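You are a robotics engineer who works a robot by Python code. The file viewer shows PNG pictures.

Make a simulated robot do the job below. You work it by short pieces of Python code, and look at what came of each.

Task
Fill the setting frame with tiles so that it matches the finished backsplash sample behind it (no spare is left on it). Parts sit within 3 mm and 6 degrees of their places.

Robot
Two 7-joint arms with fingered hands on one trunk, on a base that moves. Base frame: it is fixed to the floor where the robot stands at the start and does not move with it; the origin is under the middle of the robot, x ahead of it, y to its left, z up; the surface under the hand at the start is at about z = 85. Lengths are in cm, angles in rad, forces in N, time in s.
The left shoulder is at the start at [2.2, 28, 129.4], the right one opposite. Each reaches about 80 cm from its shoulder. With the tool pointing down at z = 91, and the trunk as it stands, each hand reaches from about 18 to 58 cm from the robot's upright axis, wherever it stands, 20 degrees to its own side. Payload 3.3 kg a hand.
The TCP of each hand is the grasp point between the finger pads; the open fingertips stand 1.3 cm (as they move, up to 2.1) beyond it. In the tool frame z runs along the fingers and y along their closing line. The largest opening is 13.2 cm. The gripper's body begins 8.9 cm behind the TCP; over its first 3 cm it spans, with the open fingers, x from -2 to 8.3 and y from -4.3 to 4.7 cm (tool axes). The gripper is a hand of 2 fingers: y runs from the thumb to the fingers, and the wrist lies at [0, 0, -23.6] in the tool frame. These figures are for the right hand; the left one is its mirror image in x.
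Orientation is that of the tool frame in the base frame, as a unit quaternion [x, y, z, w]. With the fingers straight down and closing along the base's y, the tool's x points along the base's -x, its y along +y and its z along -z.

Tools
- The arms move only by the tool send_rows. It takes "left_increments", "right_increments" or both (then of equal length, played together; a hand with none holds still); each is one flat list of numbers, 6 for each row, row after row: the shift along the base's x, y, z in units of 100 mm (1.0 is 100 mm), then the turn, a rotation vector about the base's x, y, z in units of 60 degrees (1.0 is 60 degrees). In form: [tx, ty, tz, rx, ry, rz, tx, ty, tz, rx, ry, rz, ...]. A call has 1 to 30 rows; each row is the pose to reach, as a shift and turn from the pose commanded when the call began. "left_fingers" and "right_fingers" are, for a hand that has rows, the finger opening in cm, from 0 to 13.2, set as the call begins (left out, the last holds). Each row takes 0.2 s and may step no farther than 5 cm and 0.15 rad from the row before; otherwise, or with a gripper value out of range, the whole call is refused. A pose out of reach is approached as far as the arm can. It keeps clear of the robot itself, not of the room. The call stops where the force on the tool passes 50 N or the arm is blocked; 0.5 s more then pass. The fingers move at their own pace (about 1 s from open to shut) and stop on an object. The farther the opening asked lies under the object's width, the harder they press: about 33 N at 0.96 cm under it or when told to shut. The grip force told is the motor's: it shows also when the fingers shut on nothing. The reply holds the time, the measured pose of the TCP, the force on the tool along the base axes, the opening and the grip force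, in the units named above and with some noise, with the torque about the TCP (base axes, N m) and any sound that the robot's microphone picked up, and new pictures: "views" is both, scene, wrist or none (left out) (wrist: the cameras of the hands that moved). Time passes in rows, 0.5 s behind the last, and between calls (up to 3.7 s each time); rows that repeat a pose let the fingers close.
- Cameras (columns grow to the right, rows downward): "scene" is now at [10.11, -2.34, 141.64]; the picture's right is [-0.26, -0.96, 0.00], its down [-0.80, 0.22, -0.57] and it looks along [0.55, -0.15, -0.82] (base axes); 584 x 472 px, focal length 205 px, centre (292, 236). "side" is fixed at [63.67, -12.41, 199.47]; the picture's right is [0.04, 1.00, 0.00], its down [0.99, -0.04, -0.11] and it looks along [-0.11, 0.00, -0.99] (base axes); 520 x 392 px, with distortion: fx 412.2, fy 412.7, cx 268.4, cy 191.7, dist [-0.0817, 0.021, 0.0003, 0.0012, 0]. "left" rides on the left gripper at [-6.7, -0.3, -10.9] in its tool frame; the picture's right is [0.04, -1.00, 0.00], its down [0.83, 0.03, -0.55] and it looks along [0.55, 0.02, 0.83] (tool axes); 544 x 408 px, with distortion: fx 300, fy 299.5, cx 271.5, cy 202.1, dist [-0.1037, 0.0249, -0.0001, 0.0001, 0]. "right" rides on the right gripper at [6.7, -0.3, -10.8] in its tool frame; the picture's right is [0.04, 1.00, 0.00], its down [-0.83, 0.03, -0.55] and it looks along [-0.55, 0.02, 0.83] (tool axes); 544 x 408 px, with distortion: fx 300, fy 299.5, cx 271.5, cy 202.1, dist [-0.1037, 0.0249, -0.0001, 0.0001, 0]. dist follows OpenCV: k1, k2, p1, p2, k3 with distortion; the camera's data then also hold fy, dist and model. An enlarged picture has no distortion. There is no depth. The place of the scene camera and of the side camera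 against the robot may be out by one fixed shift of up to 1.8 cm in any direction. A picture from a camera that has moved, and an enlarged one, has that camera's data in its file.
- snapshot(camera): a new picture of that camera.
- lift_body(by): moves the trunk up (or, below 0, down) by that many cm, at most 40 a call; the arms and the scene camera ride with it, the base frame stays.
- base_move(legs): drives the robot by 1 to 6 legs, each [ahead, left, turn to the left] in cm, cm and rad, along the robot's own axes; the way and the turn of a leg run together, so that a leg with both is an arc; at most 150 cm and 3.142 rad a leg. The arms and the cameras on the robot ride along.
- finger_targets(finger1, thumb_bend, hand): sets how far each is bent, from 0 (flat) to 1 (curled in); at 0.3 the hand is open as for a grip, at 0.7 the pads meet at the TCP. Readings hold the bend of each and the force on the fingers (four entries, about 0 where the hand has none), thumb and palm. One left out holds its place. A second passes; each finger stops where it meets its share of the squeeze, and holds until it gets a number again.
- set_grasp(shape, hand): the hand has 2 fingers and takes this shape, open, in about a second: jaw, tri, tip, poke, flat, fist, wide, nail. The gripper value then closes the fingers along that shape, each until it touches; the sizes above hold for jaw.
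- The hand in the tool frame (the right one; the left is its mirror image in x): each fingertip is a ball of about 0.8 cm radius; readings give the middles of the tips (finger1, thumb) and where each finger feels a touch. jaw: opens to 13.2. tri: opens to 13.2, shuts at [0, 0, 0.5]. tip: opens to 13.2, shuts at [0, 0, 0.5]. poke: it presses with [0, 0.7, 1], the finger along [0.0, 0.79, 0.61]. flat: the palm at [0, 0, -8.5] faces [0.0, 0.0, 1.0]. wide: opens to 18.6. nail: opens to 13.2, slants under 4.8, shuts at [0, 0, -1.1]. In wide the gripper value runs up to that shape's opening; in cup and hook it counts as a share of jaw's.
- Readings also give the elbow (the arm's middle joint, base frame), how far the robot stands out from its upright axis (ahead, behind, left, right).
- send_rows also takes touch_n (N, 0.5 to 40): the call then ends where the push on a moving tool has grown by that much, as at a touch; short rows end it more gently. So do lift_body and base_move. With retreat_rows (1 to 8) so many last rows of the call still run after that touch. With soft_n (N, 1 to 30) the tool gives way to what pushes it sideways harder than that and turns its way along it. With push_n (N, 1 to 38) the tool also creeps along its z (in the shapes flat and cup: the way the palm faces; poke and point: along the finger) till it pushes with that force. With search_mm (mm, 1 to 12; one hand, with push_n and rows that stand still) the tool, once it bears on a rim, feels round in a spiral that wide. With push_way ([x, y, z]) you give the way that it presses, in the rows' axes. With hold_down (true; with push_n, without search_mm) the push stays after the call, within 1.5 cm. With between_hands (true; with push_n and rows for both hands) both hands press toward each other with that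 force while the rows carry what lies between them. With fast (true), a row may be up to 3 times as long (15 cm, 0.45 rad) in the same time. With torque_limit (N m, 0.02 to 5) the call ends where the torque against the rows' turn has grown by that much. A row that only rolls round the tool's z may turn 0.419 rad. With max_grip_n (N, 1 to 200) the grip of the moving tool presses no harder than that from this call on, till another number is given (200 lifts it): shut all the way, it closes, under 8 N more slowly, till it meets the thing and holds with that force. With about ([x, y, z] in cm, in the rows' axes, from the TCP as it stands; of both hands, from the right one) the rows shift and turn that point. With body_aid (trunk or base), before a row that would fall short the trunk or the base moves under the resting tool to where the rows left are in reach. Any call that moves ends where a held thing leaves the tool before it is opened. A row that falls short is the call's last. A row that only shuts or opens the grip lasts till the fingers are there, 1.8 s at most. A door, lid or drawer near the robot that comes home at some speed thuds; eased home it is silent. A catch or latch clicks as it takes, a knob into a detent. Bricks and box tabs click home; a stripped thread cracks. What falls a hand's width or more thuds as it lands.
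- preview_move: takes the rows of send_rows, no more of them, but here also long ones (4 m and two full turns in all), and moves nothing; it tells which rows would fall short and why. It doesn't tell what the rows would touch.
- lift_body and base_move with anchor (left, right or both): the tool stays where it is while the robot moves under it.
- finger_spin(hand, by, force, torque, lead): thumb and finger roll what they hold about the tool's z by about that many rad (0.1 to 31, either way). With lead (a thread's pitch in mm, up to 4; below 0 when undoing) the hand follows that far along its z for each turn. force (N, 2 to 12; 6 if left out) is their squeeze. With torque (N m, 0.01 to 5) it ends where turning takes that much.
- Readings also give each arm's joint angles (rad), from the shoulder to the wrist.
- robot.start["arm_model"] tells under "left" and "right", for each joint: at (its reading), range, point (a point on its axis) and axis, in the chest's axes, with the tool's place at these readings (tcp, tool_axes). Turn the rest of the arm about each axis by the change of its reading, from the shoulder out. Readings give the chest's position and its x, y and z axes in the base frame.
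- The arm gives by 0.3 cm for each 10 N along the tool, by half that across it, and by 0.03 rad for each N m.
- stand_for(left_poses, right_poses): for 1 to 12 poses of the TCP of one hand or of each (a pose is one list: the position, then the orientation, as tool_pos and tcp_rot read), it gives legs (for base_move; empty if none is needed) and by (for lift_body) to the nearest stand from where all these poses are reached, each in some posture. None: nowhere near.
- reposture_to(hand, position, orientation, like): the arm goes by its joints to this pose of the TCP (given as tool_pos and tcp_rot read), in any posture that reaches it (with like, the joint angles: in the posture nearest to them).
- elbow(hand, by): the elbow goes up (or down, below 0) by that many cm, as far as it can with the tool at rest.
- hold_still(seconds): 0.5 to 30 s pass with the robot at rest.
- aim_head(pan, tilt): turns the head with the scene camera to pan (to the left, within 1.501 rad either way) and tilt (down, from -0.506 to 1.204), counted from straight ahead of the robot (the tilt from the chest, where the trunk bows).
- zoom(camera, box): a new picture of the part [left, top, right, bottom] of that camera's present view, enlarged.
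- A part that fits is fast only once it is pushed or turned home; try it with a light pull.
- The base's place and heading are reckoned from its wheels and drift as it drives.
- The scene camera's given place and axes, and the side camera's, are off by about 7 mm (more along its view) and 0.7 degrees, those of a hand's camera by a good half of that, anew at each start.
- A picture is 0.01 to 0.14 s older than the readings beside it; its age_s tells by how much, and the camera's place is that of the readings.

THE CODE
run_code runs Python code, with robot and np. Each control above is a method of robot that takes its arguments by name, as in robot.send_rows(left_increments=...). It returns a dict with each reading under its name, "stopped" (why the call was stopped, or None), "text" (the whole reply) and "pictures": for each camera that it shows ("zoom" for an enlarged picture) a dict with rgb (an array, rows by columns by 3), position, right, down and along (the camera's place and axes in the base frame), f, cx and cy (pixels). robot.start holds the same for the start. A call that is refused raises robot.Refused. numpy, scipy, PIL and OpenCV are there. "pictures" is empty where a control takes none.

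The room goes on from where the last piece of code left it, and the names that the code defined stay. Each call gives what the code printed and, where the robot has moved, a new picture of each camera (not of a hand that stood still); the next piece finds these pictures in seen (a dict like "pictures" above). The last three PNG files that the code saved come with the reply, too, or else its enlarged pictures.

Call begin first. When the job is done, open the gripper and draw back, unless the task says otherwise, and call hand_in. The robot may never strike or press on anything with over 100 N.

Request:
begin()

```text
The code runs in /workdir/runs/start0.
time: 0.0
left_tool_pos: [39.36, 11.22, 117.1]
left_tcp_rot: [-0.001, 1.0, 0.001, -0.001]
left_force: [-0.6, 0.0, 0.2]
left_ft_torque: [-0.02, -0.01, -0.02]
left_gripper_width: 13.18
left_finger_force: 0.1
left_shape: jaw
left_bend: [0.3, 0.3]
left_finger forces: [0.0, 0.0, 0.1, 0.0, 0.0, 0.0]
left_fingertips: [[-0.06, 7.46, 0.47], [0.0, -7.53, 0.45]]
left_joint angles: [2.375, 0.065, -2.089, 1.534, -1.152, 0.808, -1.71]
left_elbow: [23.29, 27.5, 149.23]
right_tool_pos: [37.14, -17.4, 117.13]
right_tcp_rot: [0.0, 1.0, 0.0, 0.0]
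right_force: [-0.3, 0.4, 0.7]
right_ft_torque: [0.02, 0.02, -0.05]
right_gripper_width: 13.2
right_finger_force: 0.0
right_shape: jaw
right_bend: [0.3, 0.3]
right_finger forces: [0.0, 0.0, 0.0, 0.0, 0.0, 0.0]
right_fingertips: [[0.06, 7.36, 0.49], [-0.03, -7.37, 0.46]]
right_joint angles: [2.344, 0.309, -1.955, 1.752, -1.319, 0.686, 1.389]
right_elbow: [23.4, -34.28, 148.29]
trunk travel left (down, up): [-57.5, 18.6]
robot x, y, heading: [-0.01, 0.07, 0.001]
stands out: [48.5, 28.0, 34.6, 40.8]
chest position: [0.65, 0.03, 129.37]
chest axes: [[0.9999, 0.0, -0.0111], [0.0, 1.0, 0.0004], [0.0111, -0.0004, 0.9999]]
head pan, tilt: [-0.267, 0.965]
at 0 s; pictures: scene, right, left, side
```

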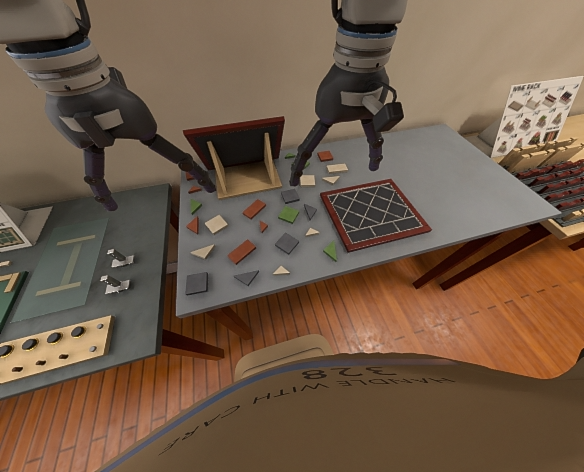

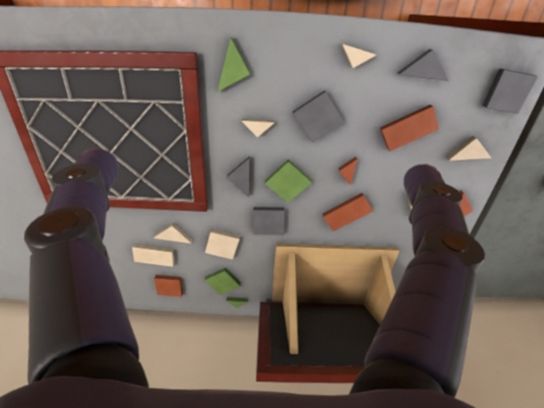

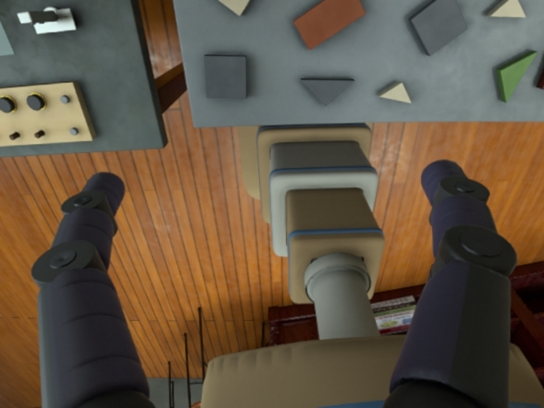

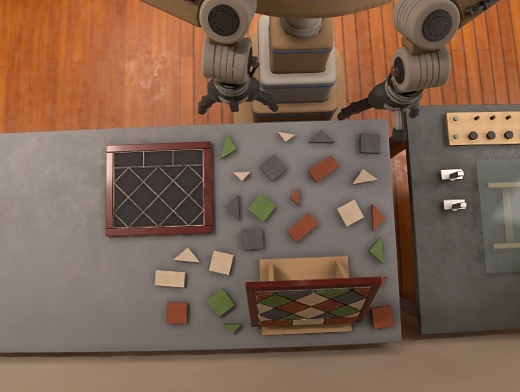

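```python
print(robot.start.keys())
for k,v in robot.start['pictures'].items():
    print(k,{a:(b if a!='rgb' else b.shape) for a,b in v.items()})
r=robot.zoom(camera='side',box=[235,255,400,345])
print(r['text'])
r=robot.zoom(camera='side',box=[95,125,245,245])
r=robot.zoom(camera='side',box=[140,110,410,350])
```

```text
dict_keys(['stopped', 'text', 'time', 'left_tool_pos', 'left_tcp_rot', 'left_force', 'left_ft_torque', 'left_gripper_width', 'left_finger_force', 'left_shape', 'left_bend', 'left_finger forces', 'left_fingertips', 'left_joint angles', 'left_elbow', 'right_tool_pos', 'right_tcp_rot', 'right_force', 'right_ft_torque', 'right_gripper_width', 'right_finger_force', 'right_shape', 'right_bend', 'right_finger forces', 'right_fingertips', 'right_joint angles', 'right_elbow', 'trunk travel left (down, up)', 'robot x, y, heading', 'stands out', 'chest position', 'chest axes', 'head pan, tilt', 'pictures', 'arm_model'])
scene {'position': array([ 10.11,  -2.34, 141.64]), 'right': array([-2.641e-01, -9.645e-01,  6.000e-04]), 'down': array([-0.7955,  0.2175, -0.5656]), 'along': array([ 0.5454, -0.1498, -0.8247]), 'f': 204.6, 'cx': 292.0, 'cy': 236.0, 'age_s': 0.027, 'rgb': (472, 584, 3)}
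right {'position': array([ 30.51, -17.65, 127.83]), 'right': array([-3.990e-02,  9.992e-01, -5.000e-04]), 'down': array([0.8325, 0.0335, 0.553 ]), 'along': array([ 0.5526,  0.0217, -0.8332]), 'f': 300.0, 'cx': 271.5, 'cy': 202.1, 'fy': 299.5, 'dist': array([-1.037e-01,  2.490e-02, -1.000e-04,  1.000e-04,  0.000e+00]), 'model': 'radial', 'age_s': 0.045, 'rgb': (408, 544, 3)}
left {'position': array([ 46.  ,  11.07, 127.67]), 'right': array([-0.0408, -0.9992, -0.0018]), 'down': array([-0.8323,  0.033 ,  0.5534]), 'along': array([-0.5529,  0.0241, -0.8329]), 'f': 300.0, 'cx': 271.5, 'cy': 202.1, 'fy': 299.5, 'dist': array([-1.037e-01,  2.490e-02, -1.000e-04,  1.000e-04,  0.000e+00]), 'model': 'radial', 'age_s': 0.028, 'rgb': (408, 544, 3)}
side {'position': array([ 63.67, -12.41, 199.47]), 'right': array([0.0398, 0.9992, 0.    ]), 'down': array([ 0.9929, -0.0396, -0.1123]), 'along': array([-0.1122,  0.0045, -0.9937]), 'f': 412.2, 'cx': 268.4, 'cy': 191.7, 'fy': 412.7, 'dist': array([-0.0817,  0.021 ,  0.0003,  0.0012,  0.    ]), 'model': 'radial', 'age_s': 0.063, 'rgb': (392, 520, 3)}
3.10 times; it has an f, cx and cy of its own
at 0 s; pictures: 002_zoom.png, 003_zoom.png, 004_zoom.png
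```

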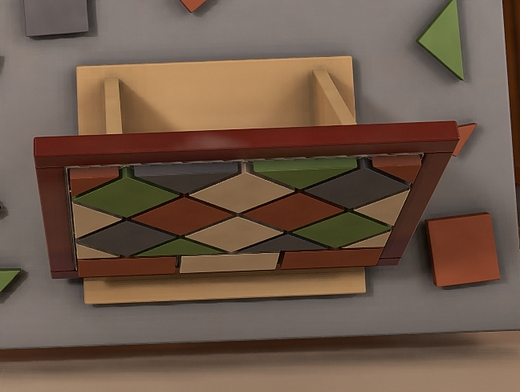

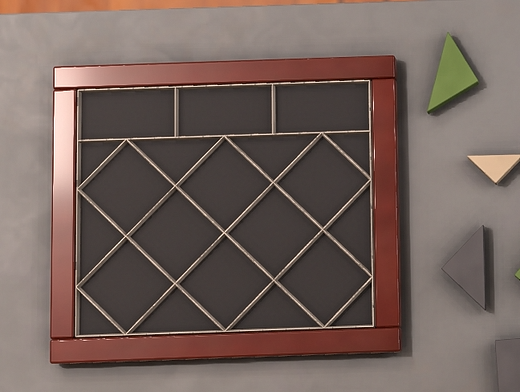

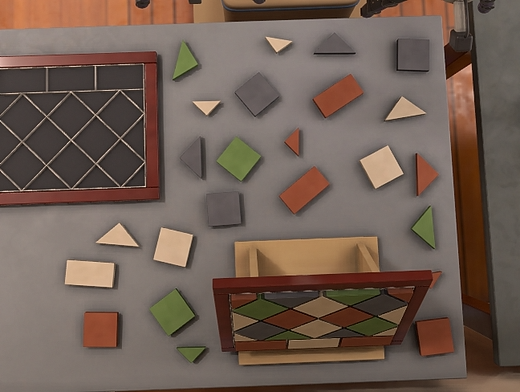

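```python
import cv2, json
from PIL import Image
from scipy.spatial.transform import Rotation as R
def camK(c):
    return np.array([[c['f'],0,c['cx']],[0,c.get('fy',c['f']),c['cy']],[0,0,1.]])
def camD(c):
    return np.array(c['dist'],float) if 'dist' in c and c['dist'] is not None else np.zeros(5)
def camR(c):
    M=np.array([c['right'],c['down'],c['along']],float)
    U,_,Vt=np.linalg.svd(M); return U@Vt
def proj(c,P):
    P=np.asarray(P,float); sh=P.shape[:-1]
    X=(P.reshape(-1,3)-np.array(c['position']))@camR(c).T
    x=X[:,0]/X[:,2]; y=X[:,1]/X[:,2]
    k1,k2,p1,p2,k3=camD(c); r2=x*x+y*y
    rad=1+k1*r2+k2*r2**2+k3*r2**3
    xd=x*rad+2*p1*x*y+p2*(r2+2*x*x); yd=y*rad+p1*(r2+2*y*y)+2*p2*x*y
    K=camK(c)
    uv=np.stack([K[0,0]*xd+K[0,2],K[1,1]*yd+K[1,2]],-1)
    uv[X[:,2]<=0]=-1e4
    return uv.reshape(sh+(2,))
def rays(c,uv):
    uv=np.asarray(uv,float).reshape(-1,1,2)
    n=cv2.undistortPointsIter(uv,camK(c),camD(c),None,None,(3,50,1e-9)).reshape(-1,2)
    d=np.c_[n,np.ones(len(n))]@camR(c)
    return d/np.linalg.norm(d,axis=1)[:,None]
def unproj(c,uv,z):
    d=rays(c,uv); p=np.array(c['position'])
    return p+d*((z-p[2])/d[:,2])[:,None]
def ortho(c,x0,x1,y0,y1,z,s=20):
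    # picture up = +x, left = +y (as the robot sees)
    xs=x1-(np.arange(int(round((x1-x0)*s)))+0.5)/s; ys=y1-(np.arange(int(round((y1-y0)*s)))+0.5)/s
    X,Y=np.meshgrid(xs,ys,indexing='ij')
    uv=proj(c,np.stack([X,Y,np.full_like(X,z)],-1)).astype(np.float32)
    return cv2.remap(np.ascontiguousarray(c['rgb']),uv[...,0],uv[...,1],cv2.INTER_CUBIC)
def save(im,n): Image.fromarray(im).save(n)
r=robot.zoom(camera='side',box=[240,265,390,340])
z=r['pictures']['zoom']; print({a:(b if a!='rgb' else b.shape) for a,b in z.items()})
zs=z
r1=robot.zoom(camera='side',box=[240,270,326,335]); zs1=r1['pictures']['zoom']
r2=robot.zoom(camera='side',box=[300,270,386,335]); zs2=r2['pictures']['zoom']
save(zs1['rgb'],'a.png');save(zs2['rgb'],'b.png')
o=ortho(robot.start['pictures']['side'],25,100,-65,30,85.5,10); save(o,'c.png')
```

```text
{'position': array([ 63.67, -12.41, 199.47]), 'right': array([0.0398, 0.9992, 0.    ]), 'down': array([ 0.9929, -0.0396, -0.1123]), 'along': array([-0.1122,  0.0045, -0.9937]), 'f': 1407.7, 'cx': 98.0, 'cy': -186.7, 'age_s': 0.063, 'rgb': (392, 520, 3)}
at 0 s; pictures: a.png, b.png, c.png
```

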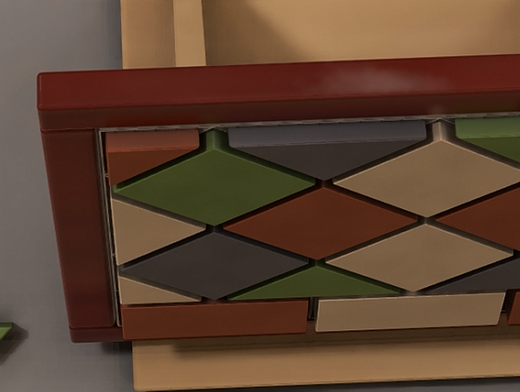

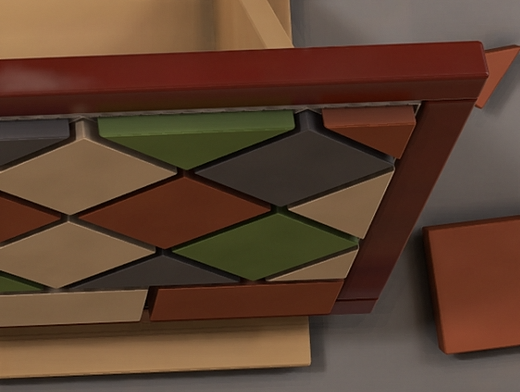

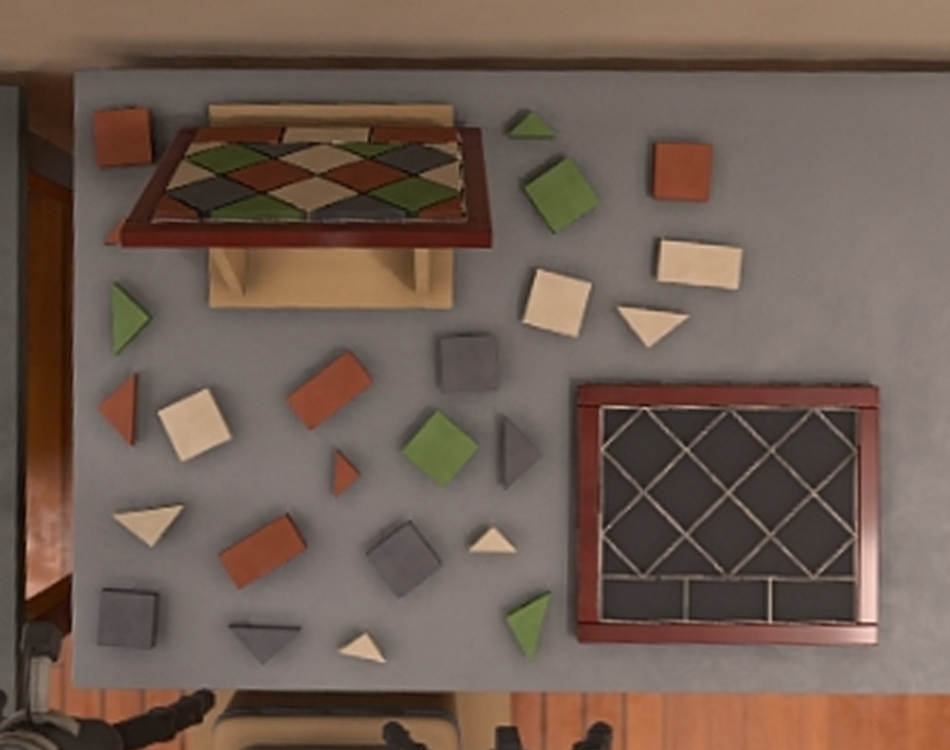

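```python
import time
print(json.dumps(robot.start['arm_model'],default=lambda o:o.tolist()))
for P in ([86,17.5,86.5],[77,18,86.5],[83,-38,86.5],[81,-26,86.5],[49,-43,87]):
    for h in ('left','right'):
        try:
            r=robot.stand_for(**{h+'_poses':[P+[0,1,0,0]]}); print(P,h,r['text'])
        except Exception as e: print(P,h,'ERR',e)
r=robot.zoom(camera='side',box=[220,0,380,130])
```

```text
{"left": {"at": [2.37539, 0.0644, -2.08968, 1.53484, -1.15122, 0.80774, -1.70972], "range": [[-1.15192, 2.96706], [-0.40143, 2.56563], [-2.56563, 2.56563], [0.03491, 2.51327], [-1.46608, 1.46608], [-2.00713, 2.00713], [-3.00197, 3.00197]], "point": [[1.52, 21.47, 0.08], [1.52, 28.07, 0.08], [7.54, 28.64, 6.39], [22.71, 27.5, 20.24], [32.98, 10.67, 16.86], [38.11, 11.38, 12.03], [38.18, 11.38, 6.54]], "axis": [[0.0, -1.0, 0.0004], [-0.7232, 0.0003, 0.6907], [-0.6892, -0.0647, -0.7216], [0.6059, 0.4947, -0.623], [-0.6745, -0.0958, -0.732], [-0.1384, 0.9904, -0.002], [-0.0138, 0.0001, 0.9999]], "slides": [false, false, false, false, false, false, false], "tcp": [38.43, 11.38, -11.6], "tool_axes": [[-0.9999, 0.0, -0.0138], [0.0, 1.0, -0.0001], [0.0138, -0.0001, -0.9999]]}, "right": {"at": [2.34398, 0.30875, -1.95442, 1.75161, -1.31877, 0.68644, 1.38893], "range": [[-1.15192, 2.96706], [-0.40143, 2.56563], [-2.56563, 2.56563], [0.03491, 2.51327], [-1.46608, 1.46608], [-2.00713, 2.00713], [-3.00197, 3.00197]], "point": [[1.52, -21.36, 0.1], [1.52, -27.97, 0.11], [7.45, -30.62, 5.94], [22.61, -34.31, 19.36], [31.35, -16.41, 17.45], [35.84, -17.23, 12.04], [35.91, -17.23, 6.54]], "axis": [[0.0, -1.0, 0.0004], [0.7011, -0.0003, -0.7131], [0.6794, -0.3035, 0.6681], [-0.569, 0.3569, 0.7408], [0.7516, -0.1397, 0.6446], [0.181, 0.9835, 0.002], [0.0142, -0.0006, -0.9999]], "slides":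 [false, false, false, false, false, false, false], "tcp": [36.17, -17.24, -11.6], "tool_axes": [[-0.9999, 0.0002, -0.0142], [0.0002, 1.0, -0.0006], [0.0142, -0.0006, -0.9999]]}}
[86, 17.5, 86.5] left legs: [[22.5, -15.0, 0.0], [0.0, 0.0, -1.047]]
by: -10.0
[86, 17.5, 86.5] right legs: [[22.5, -15.0, 0.0], [0.0, 0.0, 1.571]]
by: -10.0
[77, 18, 86.5] left legs: [[22.5, -15.0, 0.0], [0.0, 0.0, -0.262]]
by: -20.0
[77, 18, 86.5] right legs: [[7.5, 0.0, 0.0], [0.0, 0.0, 1.571]]
by: -10.0
[83, -38, 86.5] left legs: [[22.5, -22.5, 0.0], [0.0, 0.0, -1.047]]
by: -10.0
[83, -38, 86.5] right legs: [[22.5, -15.0, 0.0], [0.0, 0.0, 0.524]]
by: -10.0
[81, -26, 86.5] left legs: [[22.5, -37.5, 0.0], [0.0, 0.0, -0.524]]
by: -10.0
[81, -26, 86.5] right legs: [[22.5, -15.0, 0.0], [0.0, 0.0, 0.524]]
by: -10.0
[49, -43, 87] left legs: [[15.0, -45.0, 0.0]]
by: 0.0
[49, -43, 87] right legs: [[7.5, -7.5, 0.0]]
by: 0.0
at 0 s; pictures: scene, side, 018_zoom.png
```

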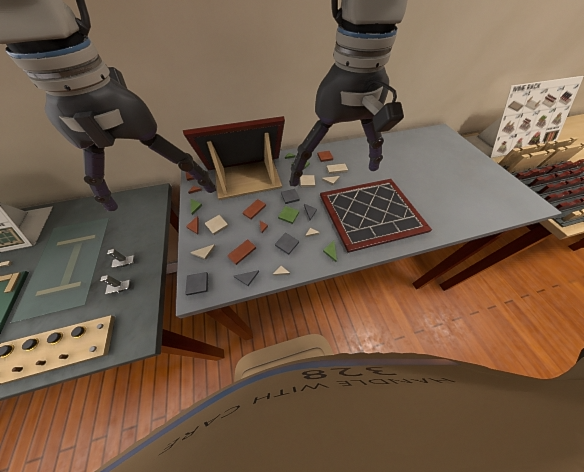

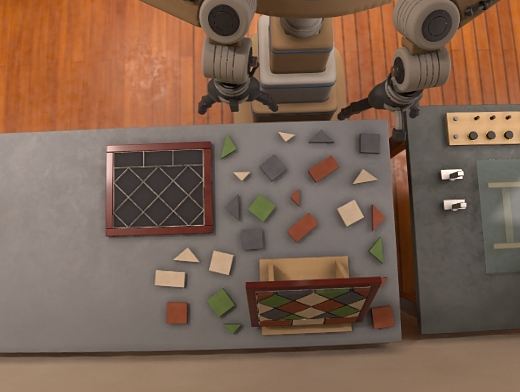

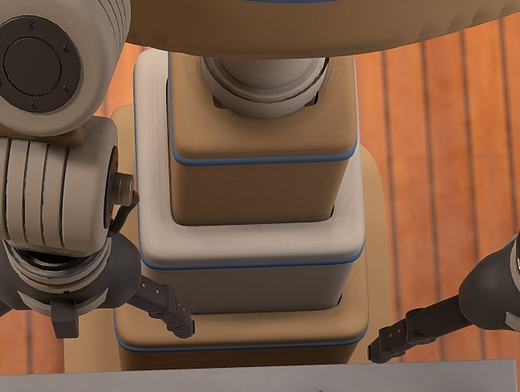

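```python
from scipy.optimize import least_squares
AM=robot.start['arm_model']
def fk(h,q,allp=False):
    m=AM[h]; Rm=np.eye(3); t=np.zeros(3); pts=[]
    for i in range(7):
        a=np.array(m['axis'][i]); a=a/np.linalg.norm(a); p=np.array(m['point'][i])
        pts.append(Rm@p+t)
        Ri=R.from_rotvec(a*(q[i]-m['at'][i])).as_matrix()
        t=Rm@(p-Ri@p)+t; Rm=Rm@Ri
    T=Rm@np.array(m['tcp'])+t; A=Rm@np.array(m['tool_axes']).T
    return (T,A,np.array(pts)) if allp else (T,A)
def tri(obs):
    A=np.zeros((3,3));b=np.zeros(3)
    for c,uv in obs:
        d=rays(c,uv)[0]; M=np.eye(3)-np.outer(d,d); A+=M; b+=M@np.array(c['position'])
    return np.linalg.solve(A,b)
S=robot.start['pictures']; zc=r['pictures']['zoom']
print('col1',tri([(S['left'],(288,233)),(zc,(356,152))]),tri([(S['left'],(383,229)),(zc,(171,157))]))
print('col2',tri([(S['left'],(270,172)),(zc,(365,255))]),tri([(S['left'],(378,168)),(zc,(140,260))]))
print('col3',tri([(S['left'],(257,128)),(zc,(368,335))]),tri([(S['left'],(372,125)),(zc,(117,342))]))
print('table corner',tri([(S['left'],(194,126)),(S['side'],(386,120)),(S['scene'],(177,313))]))
print('sample top L',tri([(S['side'],(386,277)),(S['scene'],(183,130))]))
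print('sample top R',tri([(S['side'],(246,282)),(S['scene'],(285,117)),(S['right'],(257,381))]))
print('frame corner',tri([(S['side'],(213,142)),(S['scene'],(347,249)),(S['right'],(196,53))]))
print('table leg',unproj(S['scene'],[(250,338),(415,288),(222,358)],0))
```

```text
col1 [ 7.64011313  9.41989614 81.24651637] [ 7.46864391 -9.70581244 81.03247426]
col2 [11.84521739 13.01158272 63.13336393] [ 11.47275769 -13.45945572  62.64154736]
col3 [14.62158065 17.01621956 40.04195076] [ 15.35763448 -17.03622984  43.10253612]
table corner [31.54854674 23.05457121 85.24913122]
sample top L [ 72.90003719  12.11620589 111.2435774 ]
sample top R [ 72.89769966 -17.680481   109.69580397]
frame corner [ 36.1432626 -26.8164511  87.8752743]
table leg [[  36.09157046   17.69980287    0.        ]
 [  37.09532031 -101.00736564    0.        ]
 [  29.78132078   35.42344262    0.        ]]
at 0 s; pictures: none, as the robot has not moved
```

```python
LAST={}
def upd(r):
    for k,v in r.items():
        if k not in('pictures','text'): LAST[k]=v
    return r
upd(robot.start)
def pose(h='right'):
    return np.array(LAST[h+'_tool_pos'],float), R.from_quat(LAST[h+'_tcp_rot'])
def Rdown(yaw,tilt=0):
    # yaw (deg) about base z from the start orientation; tilt (deg) about tool y
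    return R.from_euler('z',yaw,degrees=True)*R.from_quat([0,1,0,0])*R.from_euler('y',tilt,degrees=True)
def mkrows(p0,r0,way,step=3.5,astep=0.12,hold=0):
    rows=[];pa,ra=p0,r0
    for pb,rb in way:
        pb=np.array(pb,float); rb=ra if rb is None else rb
        dv=(rb*ra.inv()).as_rotvec()
        n=int(max(1,np.ceil(np.linalg.norm(pb-pa)/step),np.ceil(np.linalg.norm(dv)/astep)))
        for i in range(1,n+1):
            p=pa+(pb-pa)*i/n; rr=R.from_rotvec(dv*i/n)*ra
            rows.append((p,rr))
        pa,ra=pb,rb
    rows+= [rows[-1]]*hold
    return rows
def enc(rows,p0,r0):
    return [float(x) for p,rr in rows for x in np.r_[(p-p0)/10,(rr*r0.inv()).as_rotvec()/(np.pi/3)]]
def go(way,h='right',fingers=None,step=3.5,astep=0.12,hold=0,**kw):
    p0,r0=pose(h); rows=mkrows(p0,r0,way,step,astep,hold)
    while rows:
        ch=rows[:24]; rows=rows[24:]
        a={h+'_increments':enc(ch,p0,r0)}
        if fingers is not None: a[h+'_fingers']=fingers
        r=upd(robot.send_rows(**a,**kw))
        if r['stopped']: print('STOP',r['stopped']); break
        p0,r0=ch[-1]
    return r
def prev(way,h='right'):
    p0,r0=pose(h); rows=[(np.array(p,float),rr) for p,rr in way]
    return robot.preview_move(**{h+'_increments':enc(rows,p0,r0)})['text']
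print(prev([([22,42,120],Rdown(45))],'left'))
print(prev([([25,38,120],Rdown(0))],'left'))
```

```text
left hand would fall short: row 1 (row 1: joint 1, 5 at its end (1 is at the shoulder); short by 5.7 cm and 0.122 rad; another posture of the arm reaches the last pose; with body_aid the robot looks for a place from which the rows are in reach)
left fingertips at the last pose, as now bent (base frame): [[16.6, 47.4, 119.6], [27.2, 36.8, 119.6]]
left hand would fall short: row 1 (row 1: joint 1, 5 at its end (1 is at the shoulder); short by 0.8 cm and 0.0 rad; another posture of the arm reaches the last pose; with body_aid the robot looks for a place from which the rows are in reach)
left fingertips at the last pose, as now bent (base frame): [[24.9, 45.5, 119.6], [24.8, 30.6, 119.6]]
at 0 s; pictures: scene, side
```

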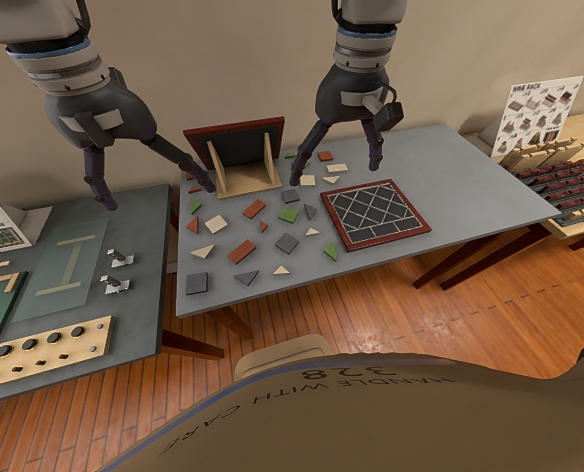

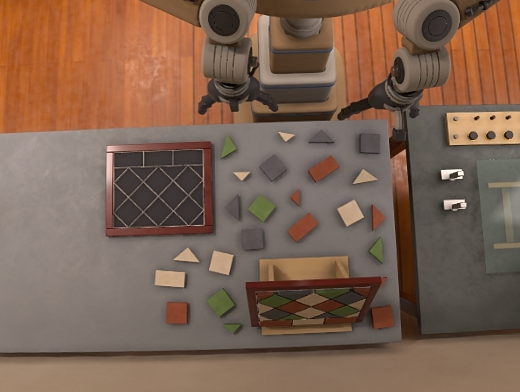

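```python
print(prev([([30,42,117],Rdown(0))],'left'))
r=go([([30,42,117],Rdown(0))],'left')
r=upd(robot.base_move(legs=[[12,-16,0]]))
print(r['text'])
print(prev([([47,-43,104],Rdown(0))]))
```

```text
every row is in reach
left fingertips at the last pose, as now bent (base frame): [[29.9, 49.5, 116.6], [29.8, 34.6, 116.6]]
time: 5.5
left_tool_pos: [41.87, 26.02, 116.8]
left_tcp_rot: [-0.001, 1.0, -0.002, 0.001]
left_force: [0.4, -0.6, 0.0]
left_ft_torque: [-0.03, 0.0, 0.01]
left_gripper_width: 13.18
left_finger_force: 0.1
left_shape: jaw
left_bend: [0.3, 0.3]
left_finger forces: [0.0, 0.0, 0.0, 0.0, 0.0, 0.0]
left_fingertips: [[-0.06, 7.46, 0.47], [0.0, -7.53, 0.45]]
left_joint angles: [2.829, 0.944, -2.512, 2.023, -1.485, 0.625, -2.365]
left_elbow: [21.99, 34.55, 146.04]
right_tool_pos: [49.15, -33.29, 116.98]
right_tcp_rot: [-0.002, 1.0, 0.0, -0.001]
right_force: [0.4, -0.1, -0.7]
right_ft_torque: [-0.01, 0.01, 0.01]
right_gripper_width: 13.2
right_finger_force: 0.0
right_shape: jaw
right_bend: [0.3, 0.3]
right_finger forces: [0.0, 0.0, 0.0, 0.0, 0.0, 0.0]
right_fingertips: [[0.06, 7.36, 0.49], [-0.03, -7.37, 0.46]]
right_joint angles: [2.344, 0.307, -1.955, 1.747, -1.319, 0.689, 1.386]
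right_elbow: [36.12, -50.54, 148.37]
trunk travel left (down, up): [-57.4, 18.6]
robot x, y, heading: [12.38, -16.2, 0.006]
stands out: [41.5, 30.9, 58.5, 40.5]
chest position: [12.62, -16.22, 129.27]
chest axes: [[0.9999, 0.0035, -0.0102], [-0.0035, 1.0, -0.0013], [0.0102, 0.0013, 0.9999]]
head pan, tilt: [-0.267, 0.965]
every row is in reach
right fingertips at the last pose, as now bent (base frame): [[46.9, -35.7, 103.7], [46.9, -50.5, 103.7]]
at 6 s; pictures: scene, right, left, side
```

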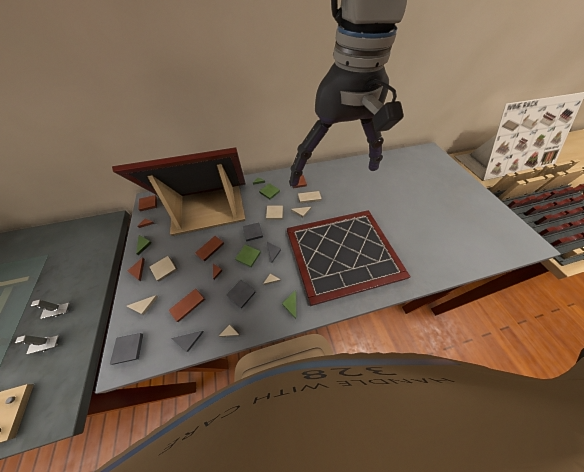

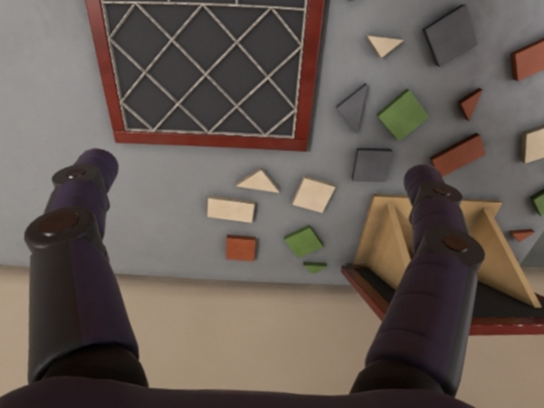

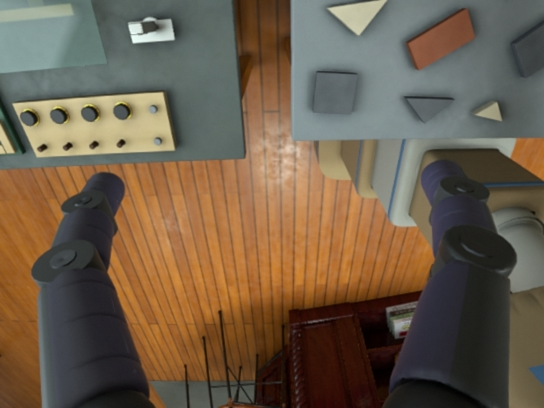

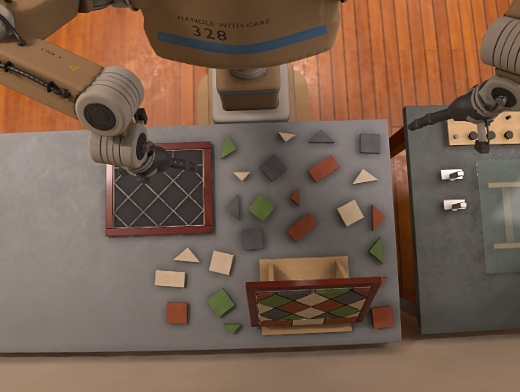

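```python
r=go([([52,-42,101],Rdown(0))],hold=2)
for i in range(5):
    r=upd(robot.hold_still(seconds=0.5)); print(r['right_tool_pos'],r['right_tcp_rot'],r['right_joint angles'],r['chest position'],r['robot x, y, heading'])
for i in range(3):
    s=robot.snapshot(camera='right'); c=s['pictures']['right']; print(c['position'],c['along'],c['right'], s.keys())
r=robot.zoom(camera='right',box=[200,60,380,195])
```

```text
[51.81, -42.24, 101.19] [-0.002, 1.0, 0.0, -0.001] [2.04, 0.517, -2.211, 1.81, -1.091, 0.293, 1.236] [12.68, -16.2, 129.32] [12.37, -16.2, 0.006]
[51.81, -42.24, 101.19] [-0.002, 1.0, 0.0, -0.001] [2.04, 0.517, -2.211, 1.81, -1.091, 0.293, 1.236] [12.68, -16.2, 129.32] [12.37, -16.2, 0.006]
[51.81, -42.24, 101.19] [-0.002, 1.0, 0.0, -0.001] [2.04, 0.517, -2.211, 1.81, -1.091, 0.293, 1.236] [12.68, -16.2, 129.32] [12.37, -16.2, 0.006]
[51.81, -42.24, 101.19] [-0.002, 1.0, 0.0, -0.001] [2.04, 0.517, -2.211, 1.81, -1.091, 0.293, 1.236] [12.68, -16.2, 129.32] [12.37, -16.2, 0.006]
[51.81, -42.24, 101.19] [-0.002, 1.0, 0.0, -0.001] [2.04, 0.517, -2.211, 1.81, -1.091, 0.293, 1.236] [12.68, -16.2, 129.32] [12.37, -16.2, 0.006]
[ 45.29 -42.68 112.01] [ 0.5502  0.0257 -0.8346] [-4.590e-02  9.989e-01  6.000e-04] dict_keys(['stopped', 'text', 'taken', 'pictures'])
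[ 45.29 -42.68 112.01] [ 0.5502  0.0257 -0.8346] [-4.590e-02  9.989e-01  6.000e-04] dict_keys(['stopped', 'text', 'taken', 'pictures'])
[ 45.29 -42.68 112.01] [ 0.5502  0.0257 -0.8346] [-4.590e-02  9.989e-01  6.000e-04] dict_keys(['stopped', 'text', 'taken', 'pictures'])
at 10 s; pictures: scene, right, side, 037_zoom.png
```

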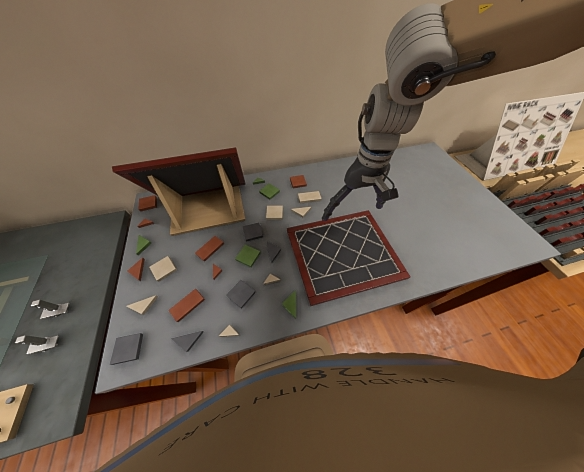

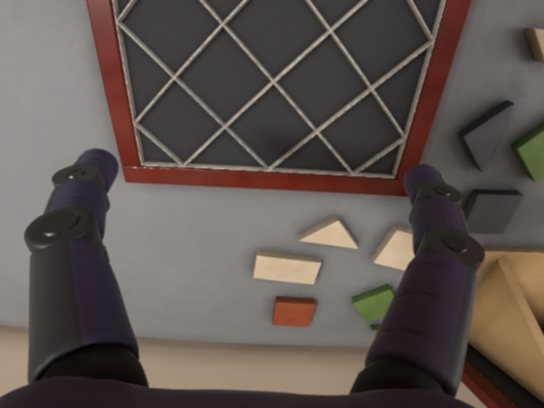

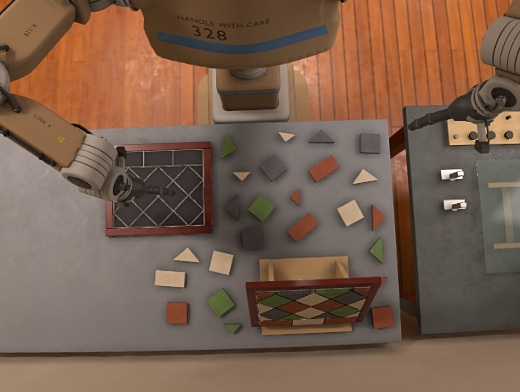

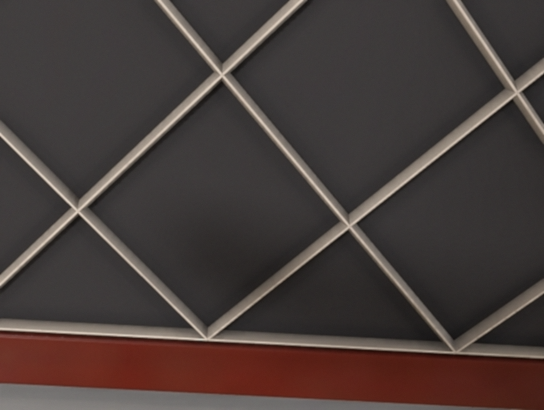

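```python
def shot(box=None,cam='right'):
    if box is None: c=robot.snapshot(camera=cam)['pictures'][cam]
    else: c=robot.zoom(camera=cam,box=[int(b) for b in box])['pictures']['zoom']
    c=dict(c); c['tp'],c['tr']=pose('left' if cam=='left' else 'right'); c['q']=list(LAST['right_joint angles'])
    return c
CAL=[]
plan=[([47,-43,96],0,0),([45,-40,93],-45,0),([48,-41,96],-85,0),([47,-44,93],45,0),([49,-46,96],90,0),([51,-45,93],135,0),([52,-43,96],180,0),([48,-43,96],90,20),([47,-43,96],0,20),([46,-43,96],0,-12),([45,-43,103],0,0)]
for p,y,t in plan:
    tx=prev([(p,Rdown(y,t))])
    if 'every row' not in tx: print(p,y,t,tx); continue
    r=go([(p,Rdown(y,t))],hold=3)
    r=upd(robot.hold_still(seconds=0.5))
    print(p,y,t,r['right_tool_pos'],np.round((pose()[1]*Rdown(y,t).inv()).as_rotvec(),3),r['right_joint angles'],r['chest position'])
    CAL.append([shot(),shot([136,20,408,224])])
save(np.vstack([np.hstack([cv2.resize(CAL[min(i*4+j,len(CAL)-1)][0]['rgb'],(272,204)) for j in range(4)]) for i in range(3)]),'a.png')
```

```text
[47, -43, 96] 0 0 [47.11, -43.06, 95.98] [-0.002  0.002 -0.006] [1.895, 0.616, -2.178, 2.0, -1.087, 0.065, 1.33] [12.6, -16.09, 129.43]
[45, -40, 93] -45 0 [45.05, -39.84, 93.06] [-0.003 -0.001  0.006] [1.756, 0.545, -2.098, 2.039, -1.117, -0.059, 2.225] [12.6, -16.07, 129.47]
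[48, -41, 96] -85 0 [47.98, -40.96, 95.9] [-0.001 -0.001 -0.004] [1.803, 0.585, -2.016, 1.948, -1.208, 0.054, 2.824] [12.74, -16.12, 129.02]
[47, -44, 93] 45 0 [46.98, -44.07, 93.22] [ 0.001 -0.002 -0.001] [1.806, 0.649, -2.176, 1.967, -1.07, -0.009, 0.482] [12.78, -16.12, 129.45]
[49, -46, 96] 90 0 [49.03, -45.88, 95.88] [0.    0.006 0.   ] [1.906, 0.677, -2.19, 1.904, -1.103, 0.113, -0.394] [12.58, -16.2, 129.05]
[51, -45, 93] 135 0 [51.02, -45.08, 92.94] [-0.002  0.001 -0.003] [1.827, 0.599, -2.224, 1.777, -1.033, 0.099, -1.213] [12.58, -16.22, 129.03]
[52, -43, 96] 180 0 [51.89, -42.99, 95.91] [ 0.01 -0.    0.  ] [1.888, 0.543, -2.201, 1.765, -1.056, 0.175, -1.957] [12.53, -16.28, 129.25]
[48, -43, 96] 90 20 [48.14, -43.0, 96.08] [0.001 0.007 0.   ] [1.883, 0.227, -2.227, 1.841, -1.285, 0.133, -0.056] [12.63, -16.2, 129.3]
[47, -43, 96] 0 20 [46.95, -42.98, 96.03] [0.001 0.001 0.004] [1.772, 0.443, -2.128, 1.506, -1.299, 0.503, 0.993] [12.61, -16.14, 129.45]
[46, -43, 96] 0 -12 [46.03, -42.9, 96.1] [ 0.     0.001 -0.004] [1.85, 0.712, -2.08, 2.283, -1.176, -0.267, 1.513] [12.6, -16.18, 128.89]
[45, -43, 103] 0 0 [45.05, -43.11, 102.96] [ 0.    -0.004  0.006] [2.056, 0.7, -2.035, 2.168, -1.244, 0.209, 1.419] [12.53, -16.22, 129.22]
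at 42 s; pictures: scene, right, side, a.png
```

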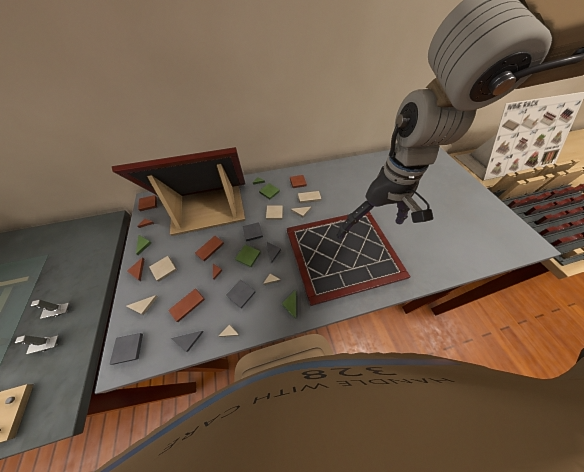

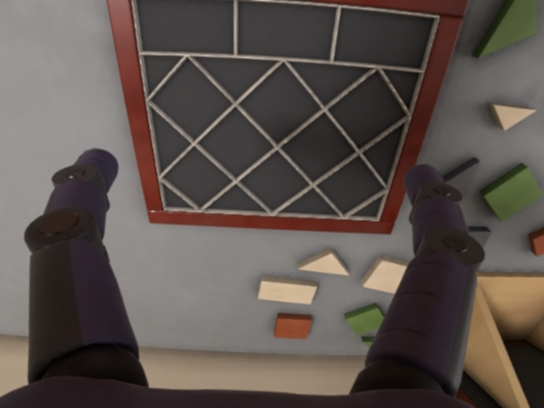

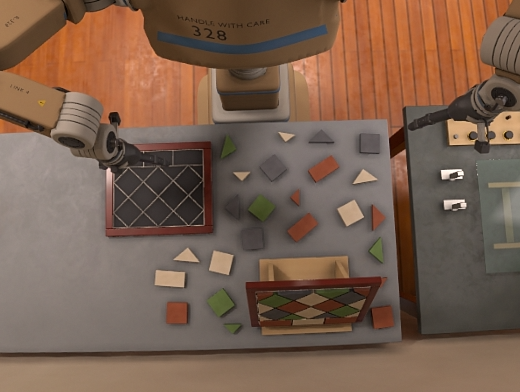

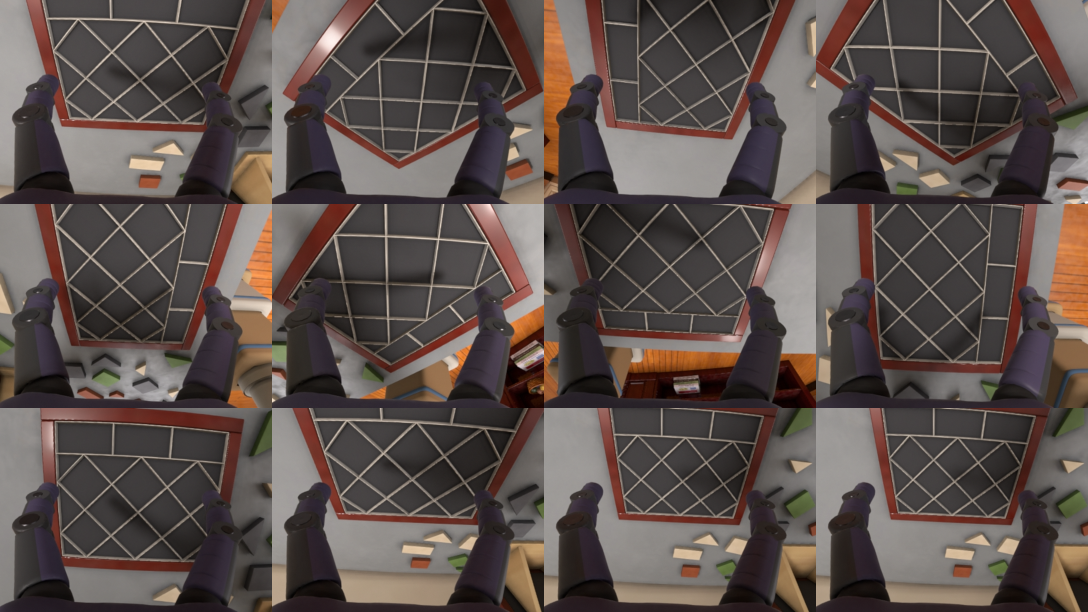

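```python
from scipy.ndimage import map_coordinates, gaussian_filter
def gridsegs(D,H,inner=False):
    h=D/2; S=[]
    for u in (-1,1):
        for v in (-2,0,2):
            cu,cv_=u*h,v*h
            V=[(cu+h,cv_),(cu,cv_+h),(cu-h,cv_),(cu,cv_-h)]
            for i in range(4): S.append((V[i],V[(i+1)%4]))
    for v in (-3,-1,1): S.append(((-D,v*h),(-D,(v+2)*h)))
    for v in (-1,1): S.append(((-D,v*h),(-D-H,v*h)))
    return np.array(S,float)
def Fw(F,uv,dz=0):
    uv=np.asarray(uv,float); c,s=np.cos(F[3]),np.sin(F[3])
    return np.stack([F[0]+c*uv[...,0]-s*uv[...,1],F[1]+s*uv[...,0]+c*uv[...,1],np.full(uv.shape[:-1],F[2]+dz)],-1)
def gray(c):
    if '_g' not in c: c['_g']=c['rgb'].astype(float).mean(2)
    return c['_g']
def samp(im,uv): return map_coordinates(im,[uv[...,1],uv[...,0]],order=1,mode='constant',cval=np.nan)
def coarse(c,F,D,H,rng=2.0):
    S=gridsegs(D,H); t=np.linspace(.1,.9,7)[None,:,None]; P=(S[:,:1]*(1-t)+S[:,1:]*t).reshape(-1,2)
    g=gray(c); k=c['f']/300; rid=gaussian_filter(g,1.5*k)-gaussian_filter(g,6*k)
    best=(-1e9,)
    for dx in np.arange(-rng,rng+.01,.15):
        for dy in np.arange(-rng,rng+.01,.15):
            G=F+[dx,dy,0,0]; v=np.nansum(samp(rid,proj(c,Fw(G,P))))
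            if v>best[0]: best=(v,G)
    return best[1]
def ribpts(c,F,D,H,w=0.7,S=None):
    if S is None: S=gridsegs(D,H)
    g=gray(c); out=[]; o=np.linspace(-w,w,57)
    for i,(a,b) in enumerate(S):
        d=(b-a)/np.linalg.norm(b-a); n=np.array([-d[1],d[0]])
        for t in np.linspace(.22,.78,6):
            p=a+(b-a)*t
            pr=np.mean([samp(g,proj(c,Fw(F,p+d*e+o[:,None]*n))) for e in(-.15,0,.15)],0)
            if np.isnan(pr).any(): continue
            j=pr.argmax(); lo=max(pr[:4].mean(),pr[-4:].mean())
            if pr[j]-lo<35 or lo>95: continue
            th=lo+0.35*(pr[j]-lo); ab=np.where(pr>th)[0]; j0,j1=ab[0],ab[-1]
            if j0<1 or j1>55: continue
            e0=np.interp(th,pr[j0-1:j0+1],o[j0-1:j0+1]); e1=np.interp(-th,-pr[j1:j1+2],o[j1:j1+2])
            if not .12<e1-e0<.7: continue
            out.append((i,*proj(c,Fw(F,p+n*(e0+e1)/2)),e1-e0))
    return np.array(out)
def moved(c,x):
    # camera pose changed by x: shift (base) and rotvec (base)
    d=dict(c); Q=R.from_rotvec(x[3:6]).as_matrix(); d['position']=np.array(c['position'])+x[:3]
    for k in('right','down','along'): d[k]=Q@np.array(c[k])
    return d
def ribres(c,F,D,H,pts):
    S=gridsegs(D,H)[pts[:,0].astype(int)]
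    A=Fw(F,S[:,0]);B=Fw(F,S[:,1]); P=unproj(c,pts[:,1:3],F[2]); d=B-A; d/=np.linalg.norm(d,axis=1)[:,None]
    return np.cross(d,P-A)[:,2]
F0=np.array([51.0,-42.8,86.6,0.0]); D0,H0=8.3,4.3
OBS=[]
for pair in CAL:
    c=pair[0]; G=coarse(c,F0,D0,H0); x=np.r_[F0[:3]-G[:3],0,0,0]
    for it in range(4):
        pts=ribpts(moved(c,x),F0,D0,H0)
        x=least_squares(lambda x:ribres(moved(c,x),F0,D0,H0,pts),x,loss='soft_l1',f_scale=.03).x
    pz=ribpts(moved(pair[1],x),F0,D0,H0)
    OBS.append((pts,pz,x))
    print(len(pts),len(pz),np.round(x,3),ribres(moved(c,x),F0,D0,H0,pts).std().round(3),ribres(moved(pair[1],x),F0,D0,H0,pz).std().round(3),np.median(pz[:,3]).round(2))
```

```text
157 104 [ 0.324 -0.403  0.579 -0.008 -0.008  0.01 ] 0.021 0.028 0.32
150 78 [ 0.672 -0.825  0.732 -0.006  0.001  0.01 ] 0.031 0.039 0.29
139 102 [ 0.474 -1.137  0.634 -0.006  0.006  0.011] 0.013 0.047 0.26
145 79 [ 0.033 -0.24   0.751 -0.003 -0.008  0.01 ] 0.015 0.04 0.3
149 100 [-0.41  -0.423  0.737  0.006 -0.005  0.011] 0.023 0.045 0.27
139 75 [-0.692 -0.877  0.62   0.01  -0.005  0.01 ] 0.03 0.041 0.21
161 110 [-0.304 -1.28   0.61   0.008  0.006  0.011] 0.03 0.06 0.21
167 89 [-0.455 -0.381  0.535  0.005 -0.005  0.012] 0.02 0.037 0.23
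165 83 [ 0.636 -0.358  0.526 -0.003 -0.005  0.012] 0.027 0.036 0.25
148 117 [ 0.297 -0.45   0.685 -0.008 -0.007  0.01 ] 0.025 0.032 0.41
170 166 [ 0.445 -0.37   0.693 -0.008 -0.009  0.011] 0.026 0.037 0.34
at 42 s; pictures: none, as the robot has not moved
```

```python
def toolcorr(c,E):
    # E: shift and rotvec in tool axes
    T=c['tr'].as_matrix(); return np.r_[T@E[:3],T@E[3:6]]
def pix(c,o):
    d=dict(c); d['cx']=c['cx']+o[0]; d['cy']=c['cy']+o[1]; return d
def res(z):
    E=z[:6];F=z[6:10];D,H=z[10:12];zo=z[12:14];N=z[14:].reshape(-1,6); out=[]
    for pair,(pts,pz,_),n in zip(CAL,OBS,N):
        x=toolcorr(pair[0],E)+np.r_[n[:3]+np.cross(n[3:],pair[0]['position']-pair[0]['tp']),n[3:]]
        out+= [ribres(moved(pair[0],x),F,D,H,pts)/.08, ribres(moved(pix(pair[1],zo),x),F,D,H,pz)/.08, n/np.array([.06]*3+[.003]*3)]
    return np.concatenate(out)
z0=np.r_[np.zeros(6),F0,D0,H0,0,0,np.zeros(6*len(CAL))]
sol=least_squares(res,z0,loss='soft_l1'); z=sol.x
cov=np.linalg.inv(sol.jac.T@sol.jac)
np.set_printoptions(suppress=True,precision=3,linewidth=150)
print(z[:14]); print(np.sqrt(np.diag(cov))[:14]); print(z[14:].reshape(-1,6)); print(res(z).std()*.08)
E=z[:6].copy(); FR=z[6:10].copy(); D,H=z[10:12]; ZO=z[12:14].copy()
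print({k:v for k,v in CAL[0][1].items() if k not in('rgb','_g')})
```

```text
[ -0.477   0.467  -0.289   0.007  -0.006  -0.008  50.943 -41.976  86.428  -0.002   8.222   5.587   0.512   0.828]
[     0.082      0.075      0.22       0.001      0.001      0.008      0.032      0.031      0.186      0.008      0.068 465273.133      0.115
      0.105]
[[-0.075 -0.02  -0.056 -0.    -0.    -0.   ]
 [ 0.052 -0.005  0.069  0.002 -0.002 -0.   ]
 [-0.028  0.069 -0.04   0.001  0.     0.   ]
 [ 0.021 -0.023  0.084 -0.001 -0.    -0.001]
 [-0.033  0.03   0.064  0.001  0.001 -0.   ]
 [-0.079  0.009 -0.035  0.001 -0.001  0.   ]
 [ 0.013  0.009 -0.06   0.001 -0.002  0.   ]
 [ 0.002 -0.063  0.03  -0.001 -0.001 -0.   ]
 [ 0.061  0.02   0.023  0.001 -0.    -0.   ]
 [-0.015 -0.032 -0.038  0.001 -0.001  0.001]
 [ 0.075  0.009 -0.008 -0.    -0.002  0.001]]
0.025420555110264913
{'position': array([ 40.64, -43.33, 106.8 ]), 'right': array([-0.036,  0.999, -0.   ]), 'down': array([0.834, 0.03 , 0.551]), 'along': array([ 0.55 ,  0.02 , -0.835]), 'f': 566.2, 'cx': 270.9, 'cy': 366.0, 'age_s': 0.04, 'tp': array([ 47.11, -43.06,  95.98]), 'tr': Rotation.from_matrix(array([[-1.   ,  0.006, -0.002],
                            [ 0.006,  1.   , -0.002],
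                            [ 0.002, -0.002, -1.   ]])), 'q': [1.895, 0.616, -2.178, 2.0, -1.087, 0.065, 1.33]}
at 42 s; pictures: none, as the robot has not moved
```

```python
def grip(w,h='right',n=1,**kw):
    return upd(robot.send_rows(**{h+'_increments':[0.]*6*n,h+'_fingers':w},**kw))
def zoomat(cam,P,half,c=None):
    c=robot.snapshot(camera=cam)['pictures'][cam]; u,v=proj(c,P); Hh,W=c['rgb'].shape[:2]; hv=half*Hh/W
    u=np.clip(u,half,W-half); v=np.clip(v,hv,Hh-hv)
    return shot([u-half,v-hv,u+half,v+hv],cam)
r=go([([45,-66,98],Rdown(0))],hold=2)
TIP=[]; ims=[]
for w in (13.2,9,5.5,2):
    r=grip(w,n=3); r=upd(robot.hold_still(seconds=0.5))
    print(w,r['right_gripper_width'],r['right_fingertips'],r['right_bend'])
    TIP.append((shot(),np.array(r['right_fingertips'])))
    if w in(5.5,2): ims.append(zoomat('scene',pose()[0]+[0,0,5],50)['rgb'])
r=upd(robot.set_grasp(shape='nail',hand='right')); ims2=[]
for w in (5.5,4,2):
    r=grip(w,n=3); r=upd(robot.hold_still(seconds=0.5))
    print(w,r['right_gripper_width'],r['right_fingertips'],r['right_bend'])
    TIP.append((shot(),np.array(r['right_fingertips'])))
    if w in(5.5,2): ims2.append(zoomat('scene',pose()[0]+[0,0,5],50)['rgb'])
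save(np.vstack([np.hstack(ims),np.hstack(ims2)]),'a.png')
save(np.vstack([np.hstack([TIP[2][0]['rgb'],TIP[3][0]['rgb']]),np.hstack([TIP[4][0]['rgb'],TIP[6][0]['rgb']])]),'b.png')
```

```text
13.2 13.2 [[0.06, 7.36, 0.49], [-0.03, -7.37, 0.46]] [0.3, 0.3]
9 8.76 [[0.05, 5.32, 0.45], [0.0, -5.38, 0.5]] [0.43, 0.44]
5.5 5.44 [[-0.03, 3.56, 0.46], [0.02, -3.56, 0.53]] [0.54, 0.53]
2 1.89 [[0.01, 1.7, 0.48], [-0.05, -1.85, 0.46]] [0.64, 0.64]
5.5 5.43 [[0.08, 3.53, -0.73], [-0.01, -3.59, -0.75]] [0.56, 0.4]
4 4.06 [[0.03, 2.79, -1.13], [0.05, -2.83, -1.08]] [0.62, 0.46]
2 1.91 [[0.05, 1.8, -1.14], [0.03, -1.84, -1.2]] [0.7, 0.53]
at 60 s; pictures: scene, right, side, a.png, b.png
```

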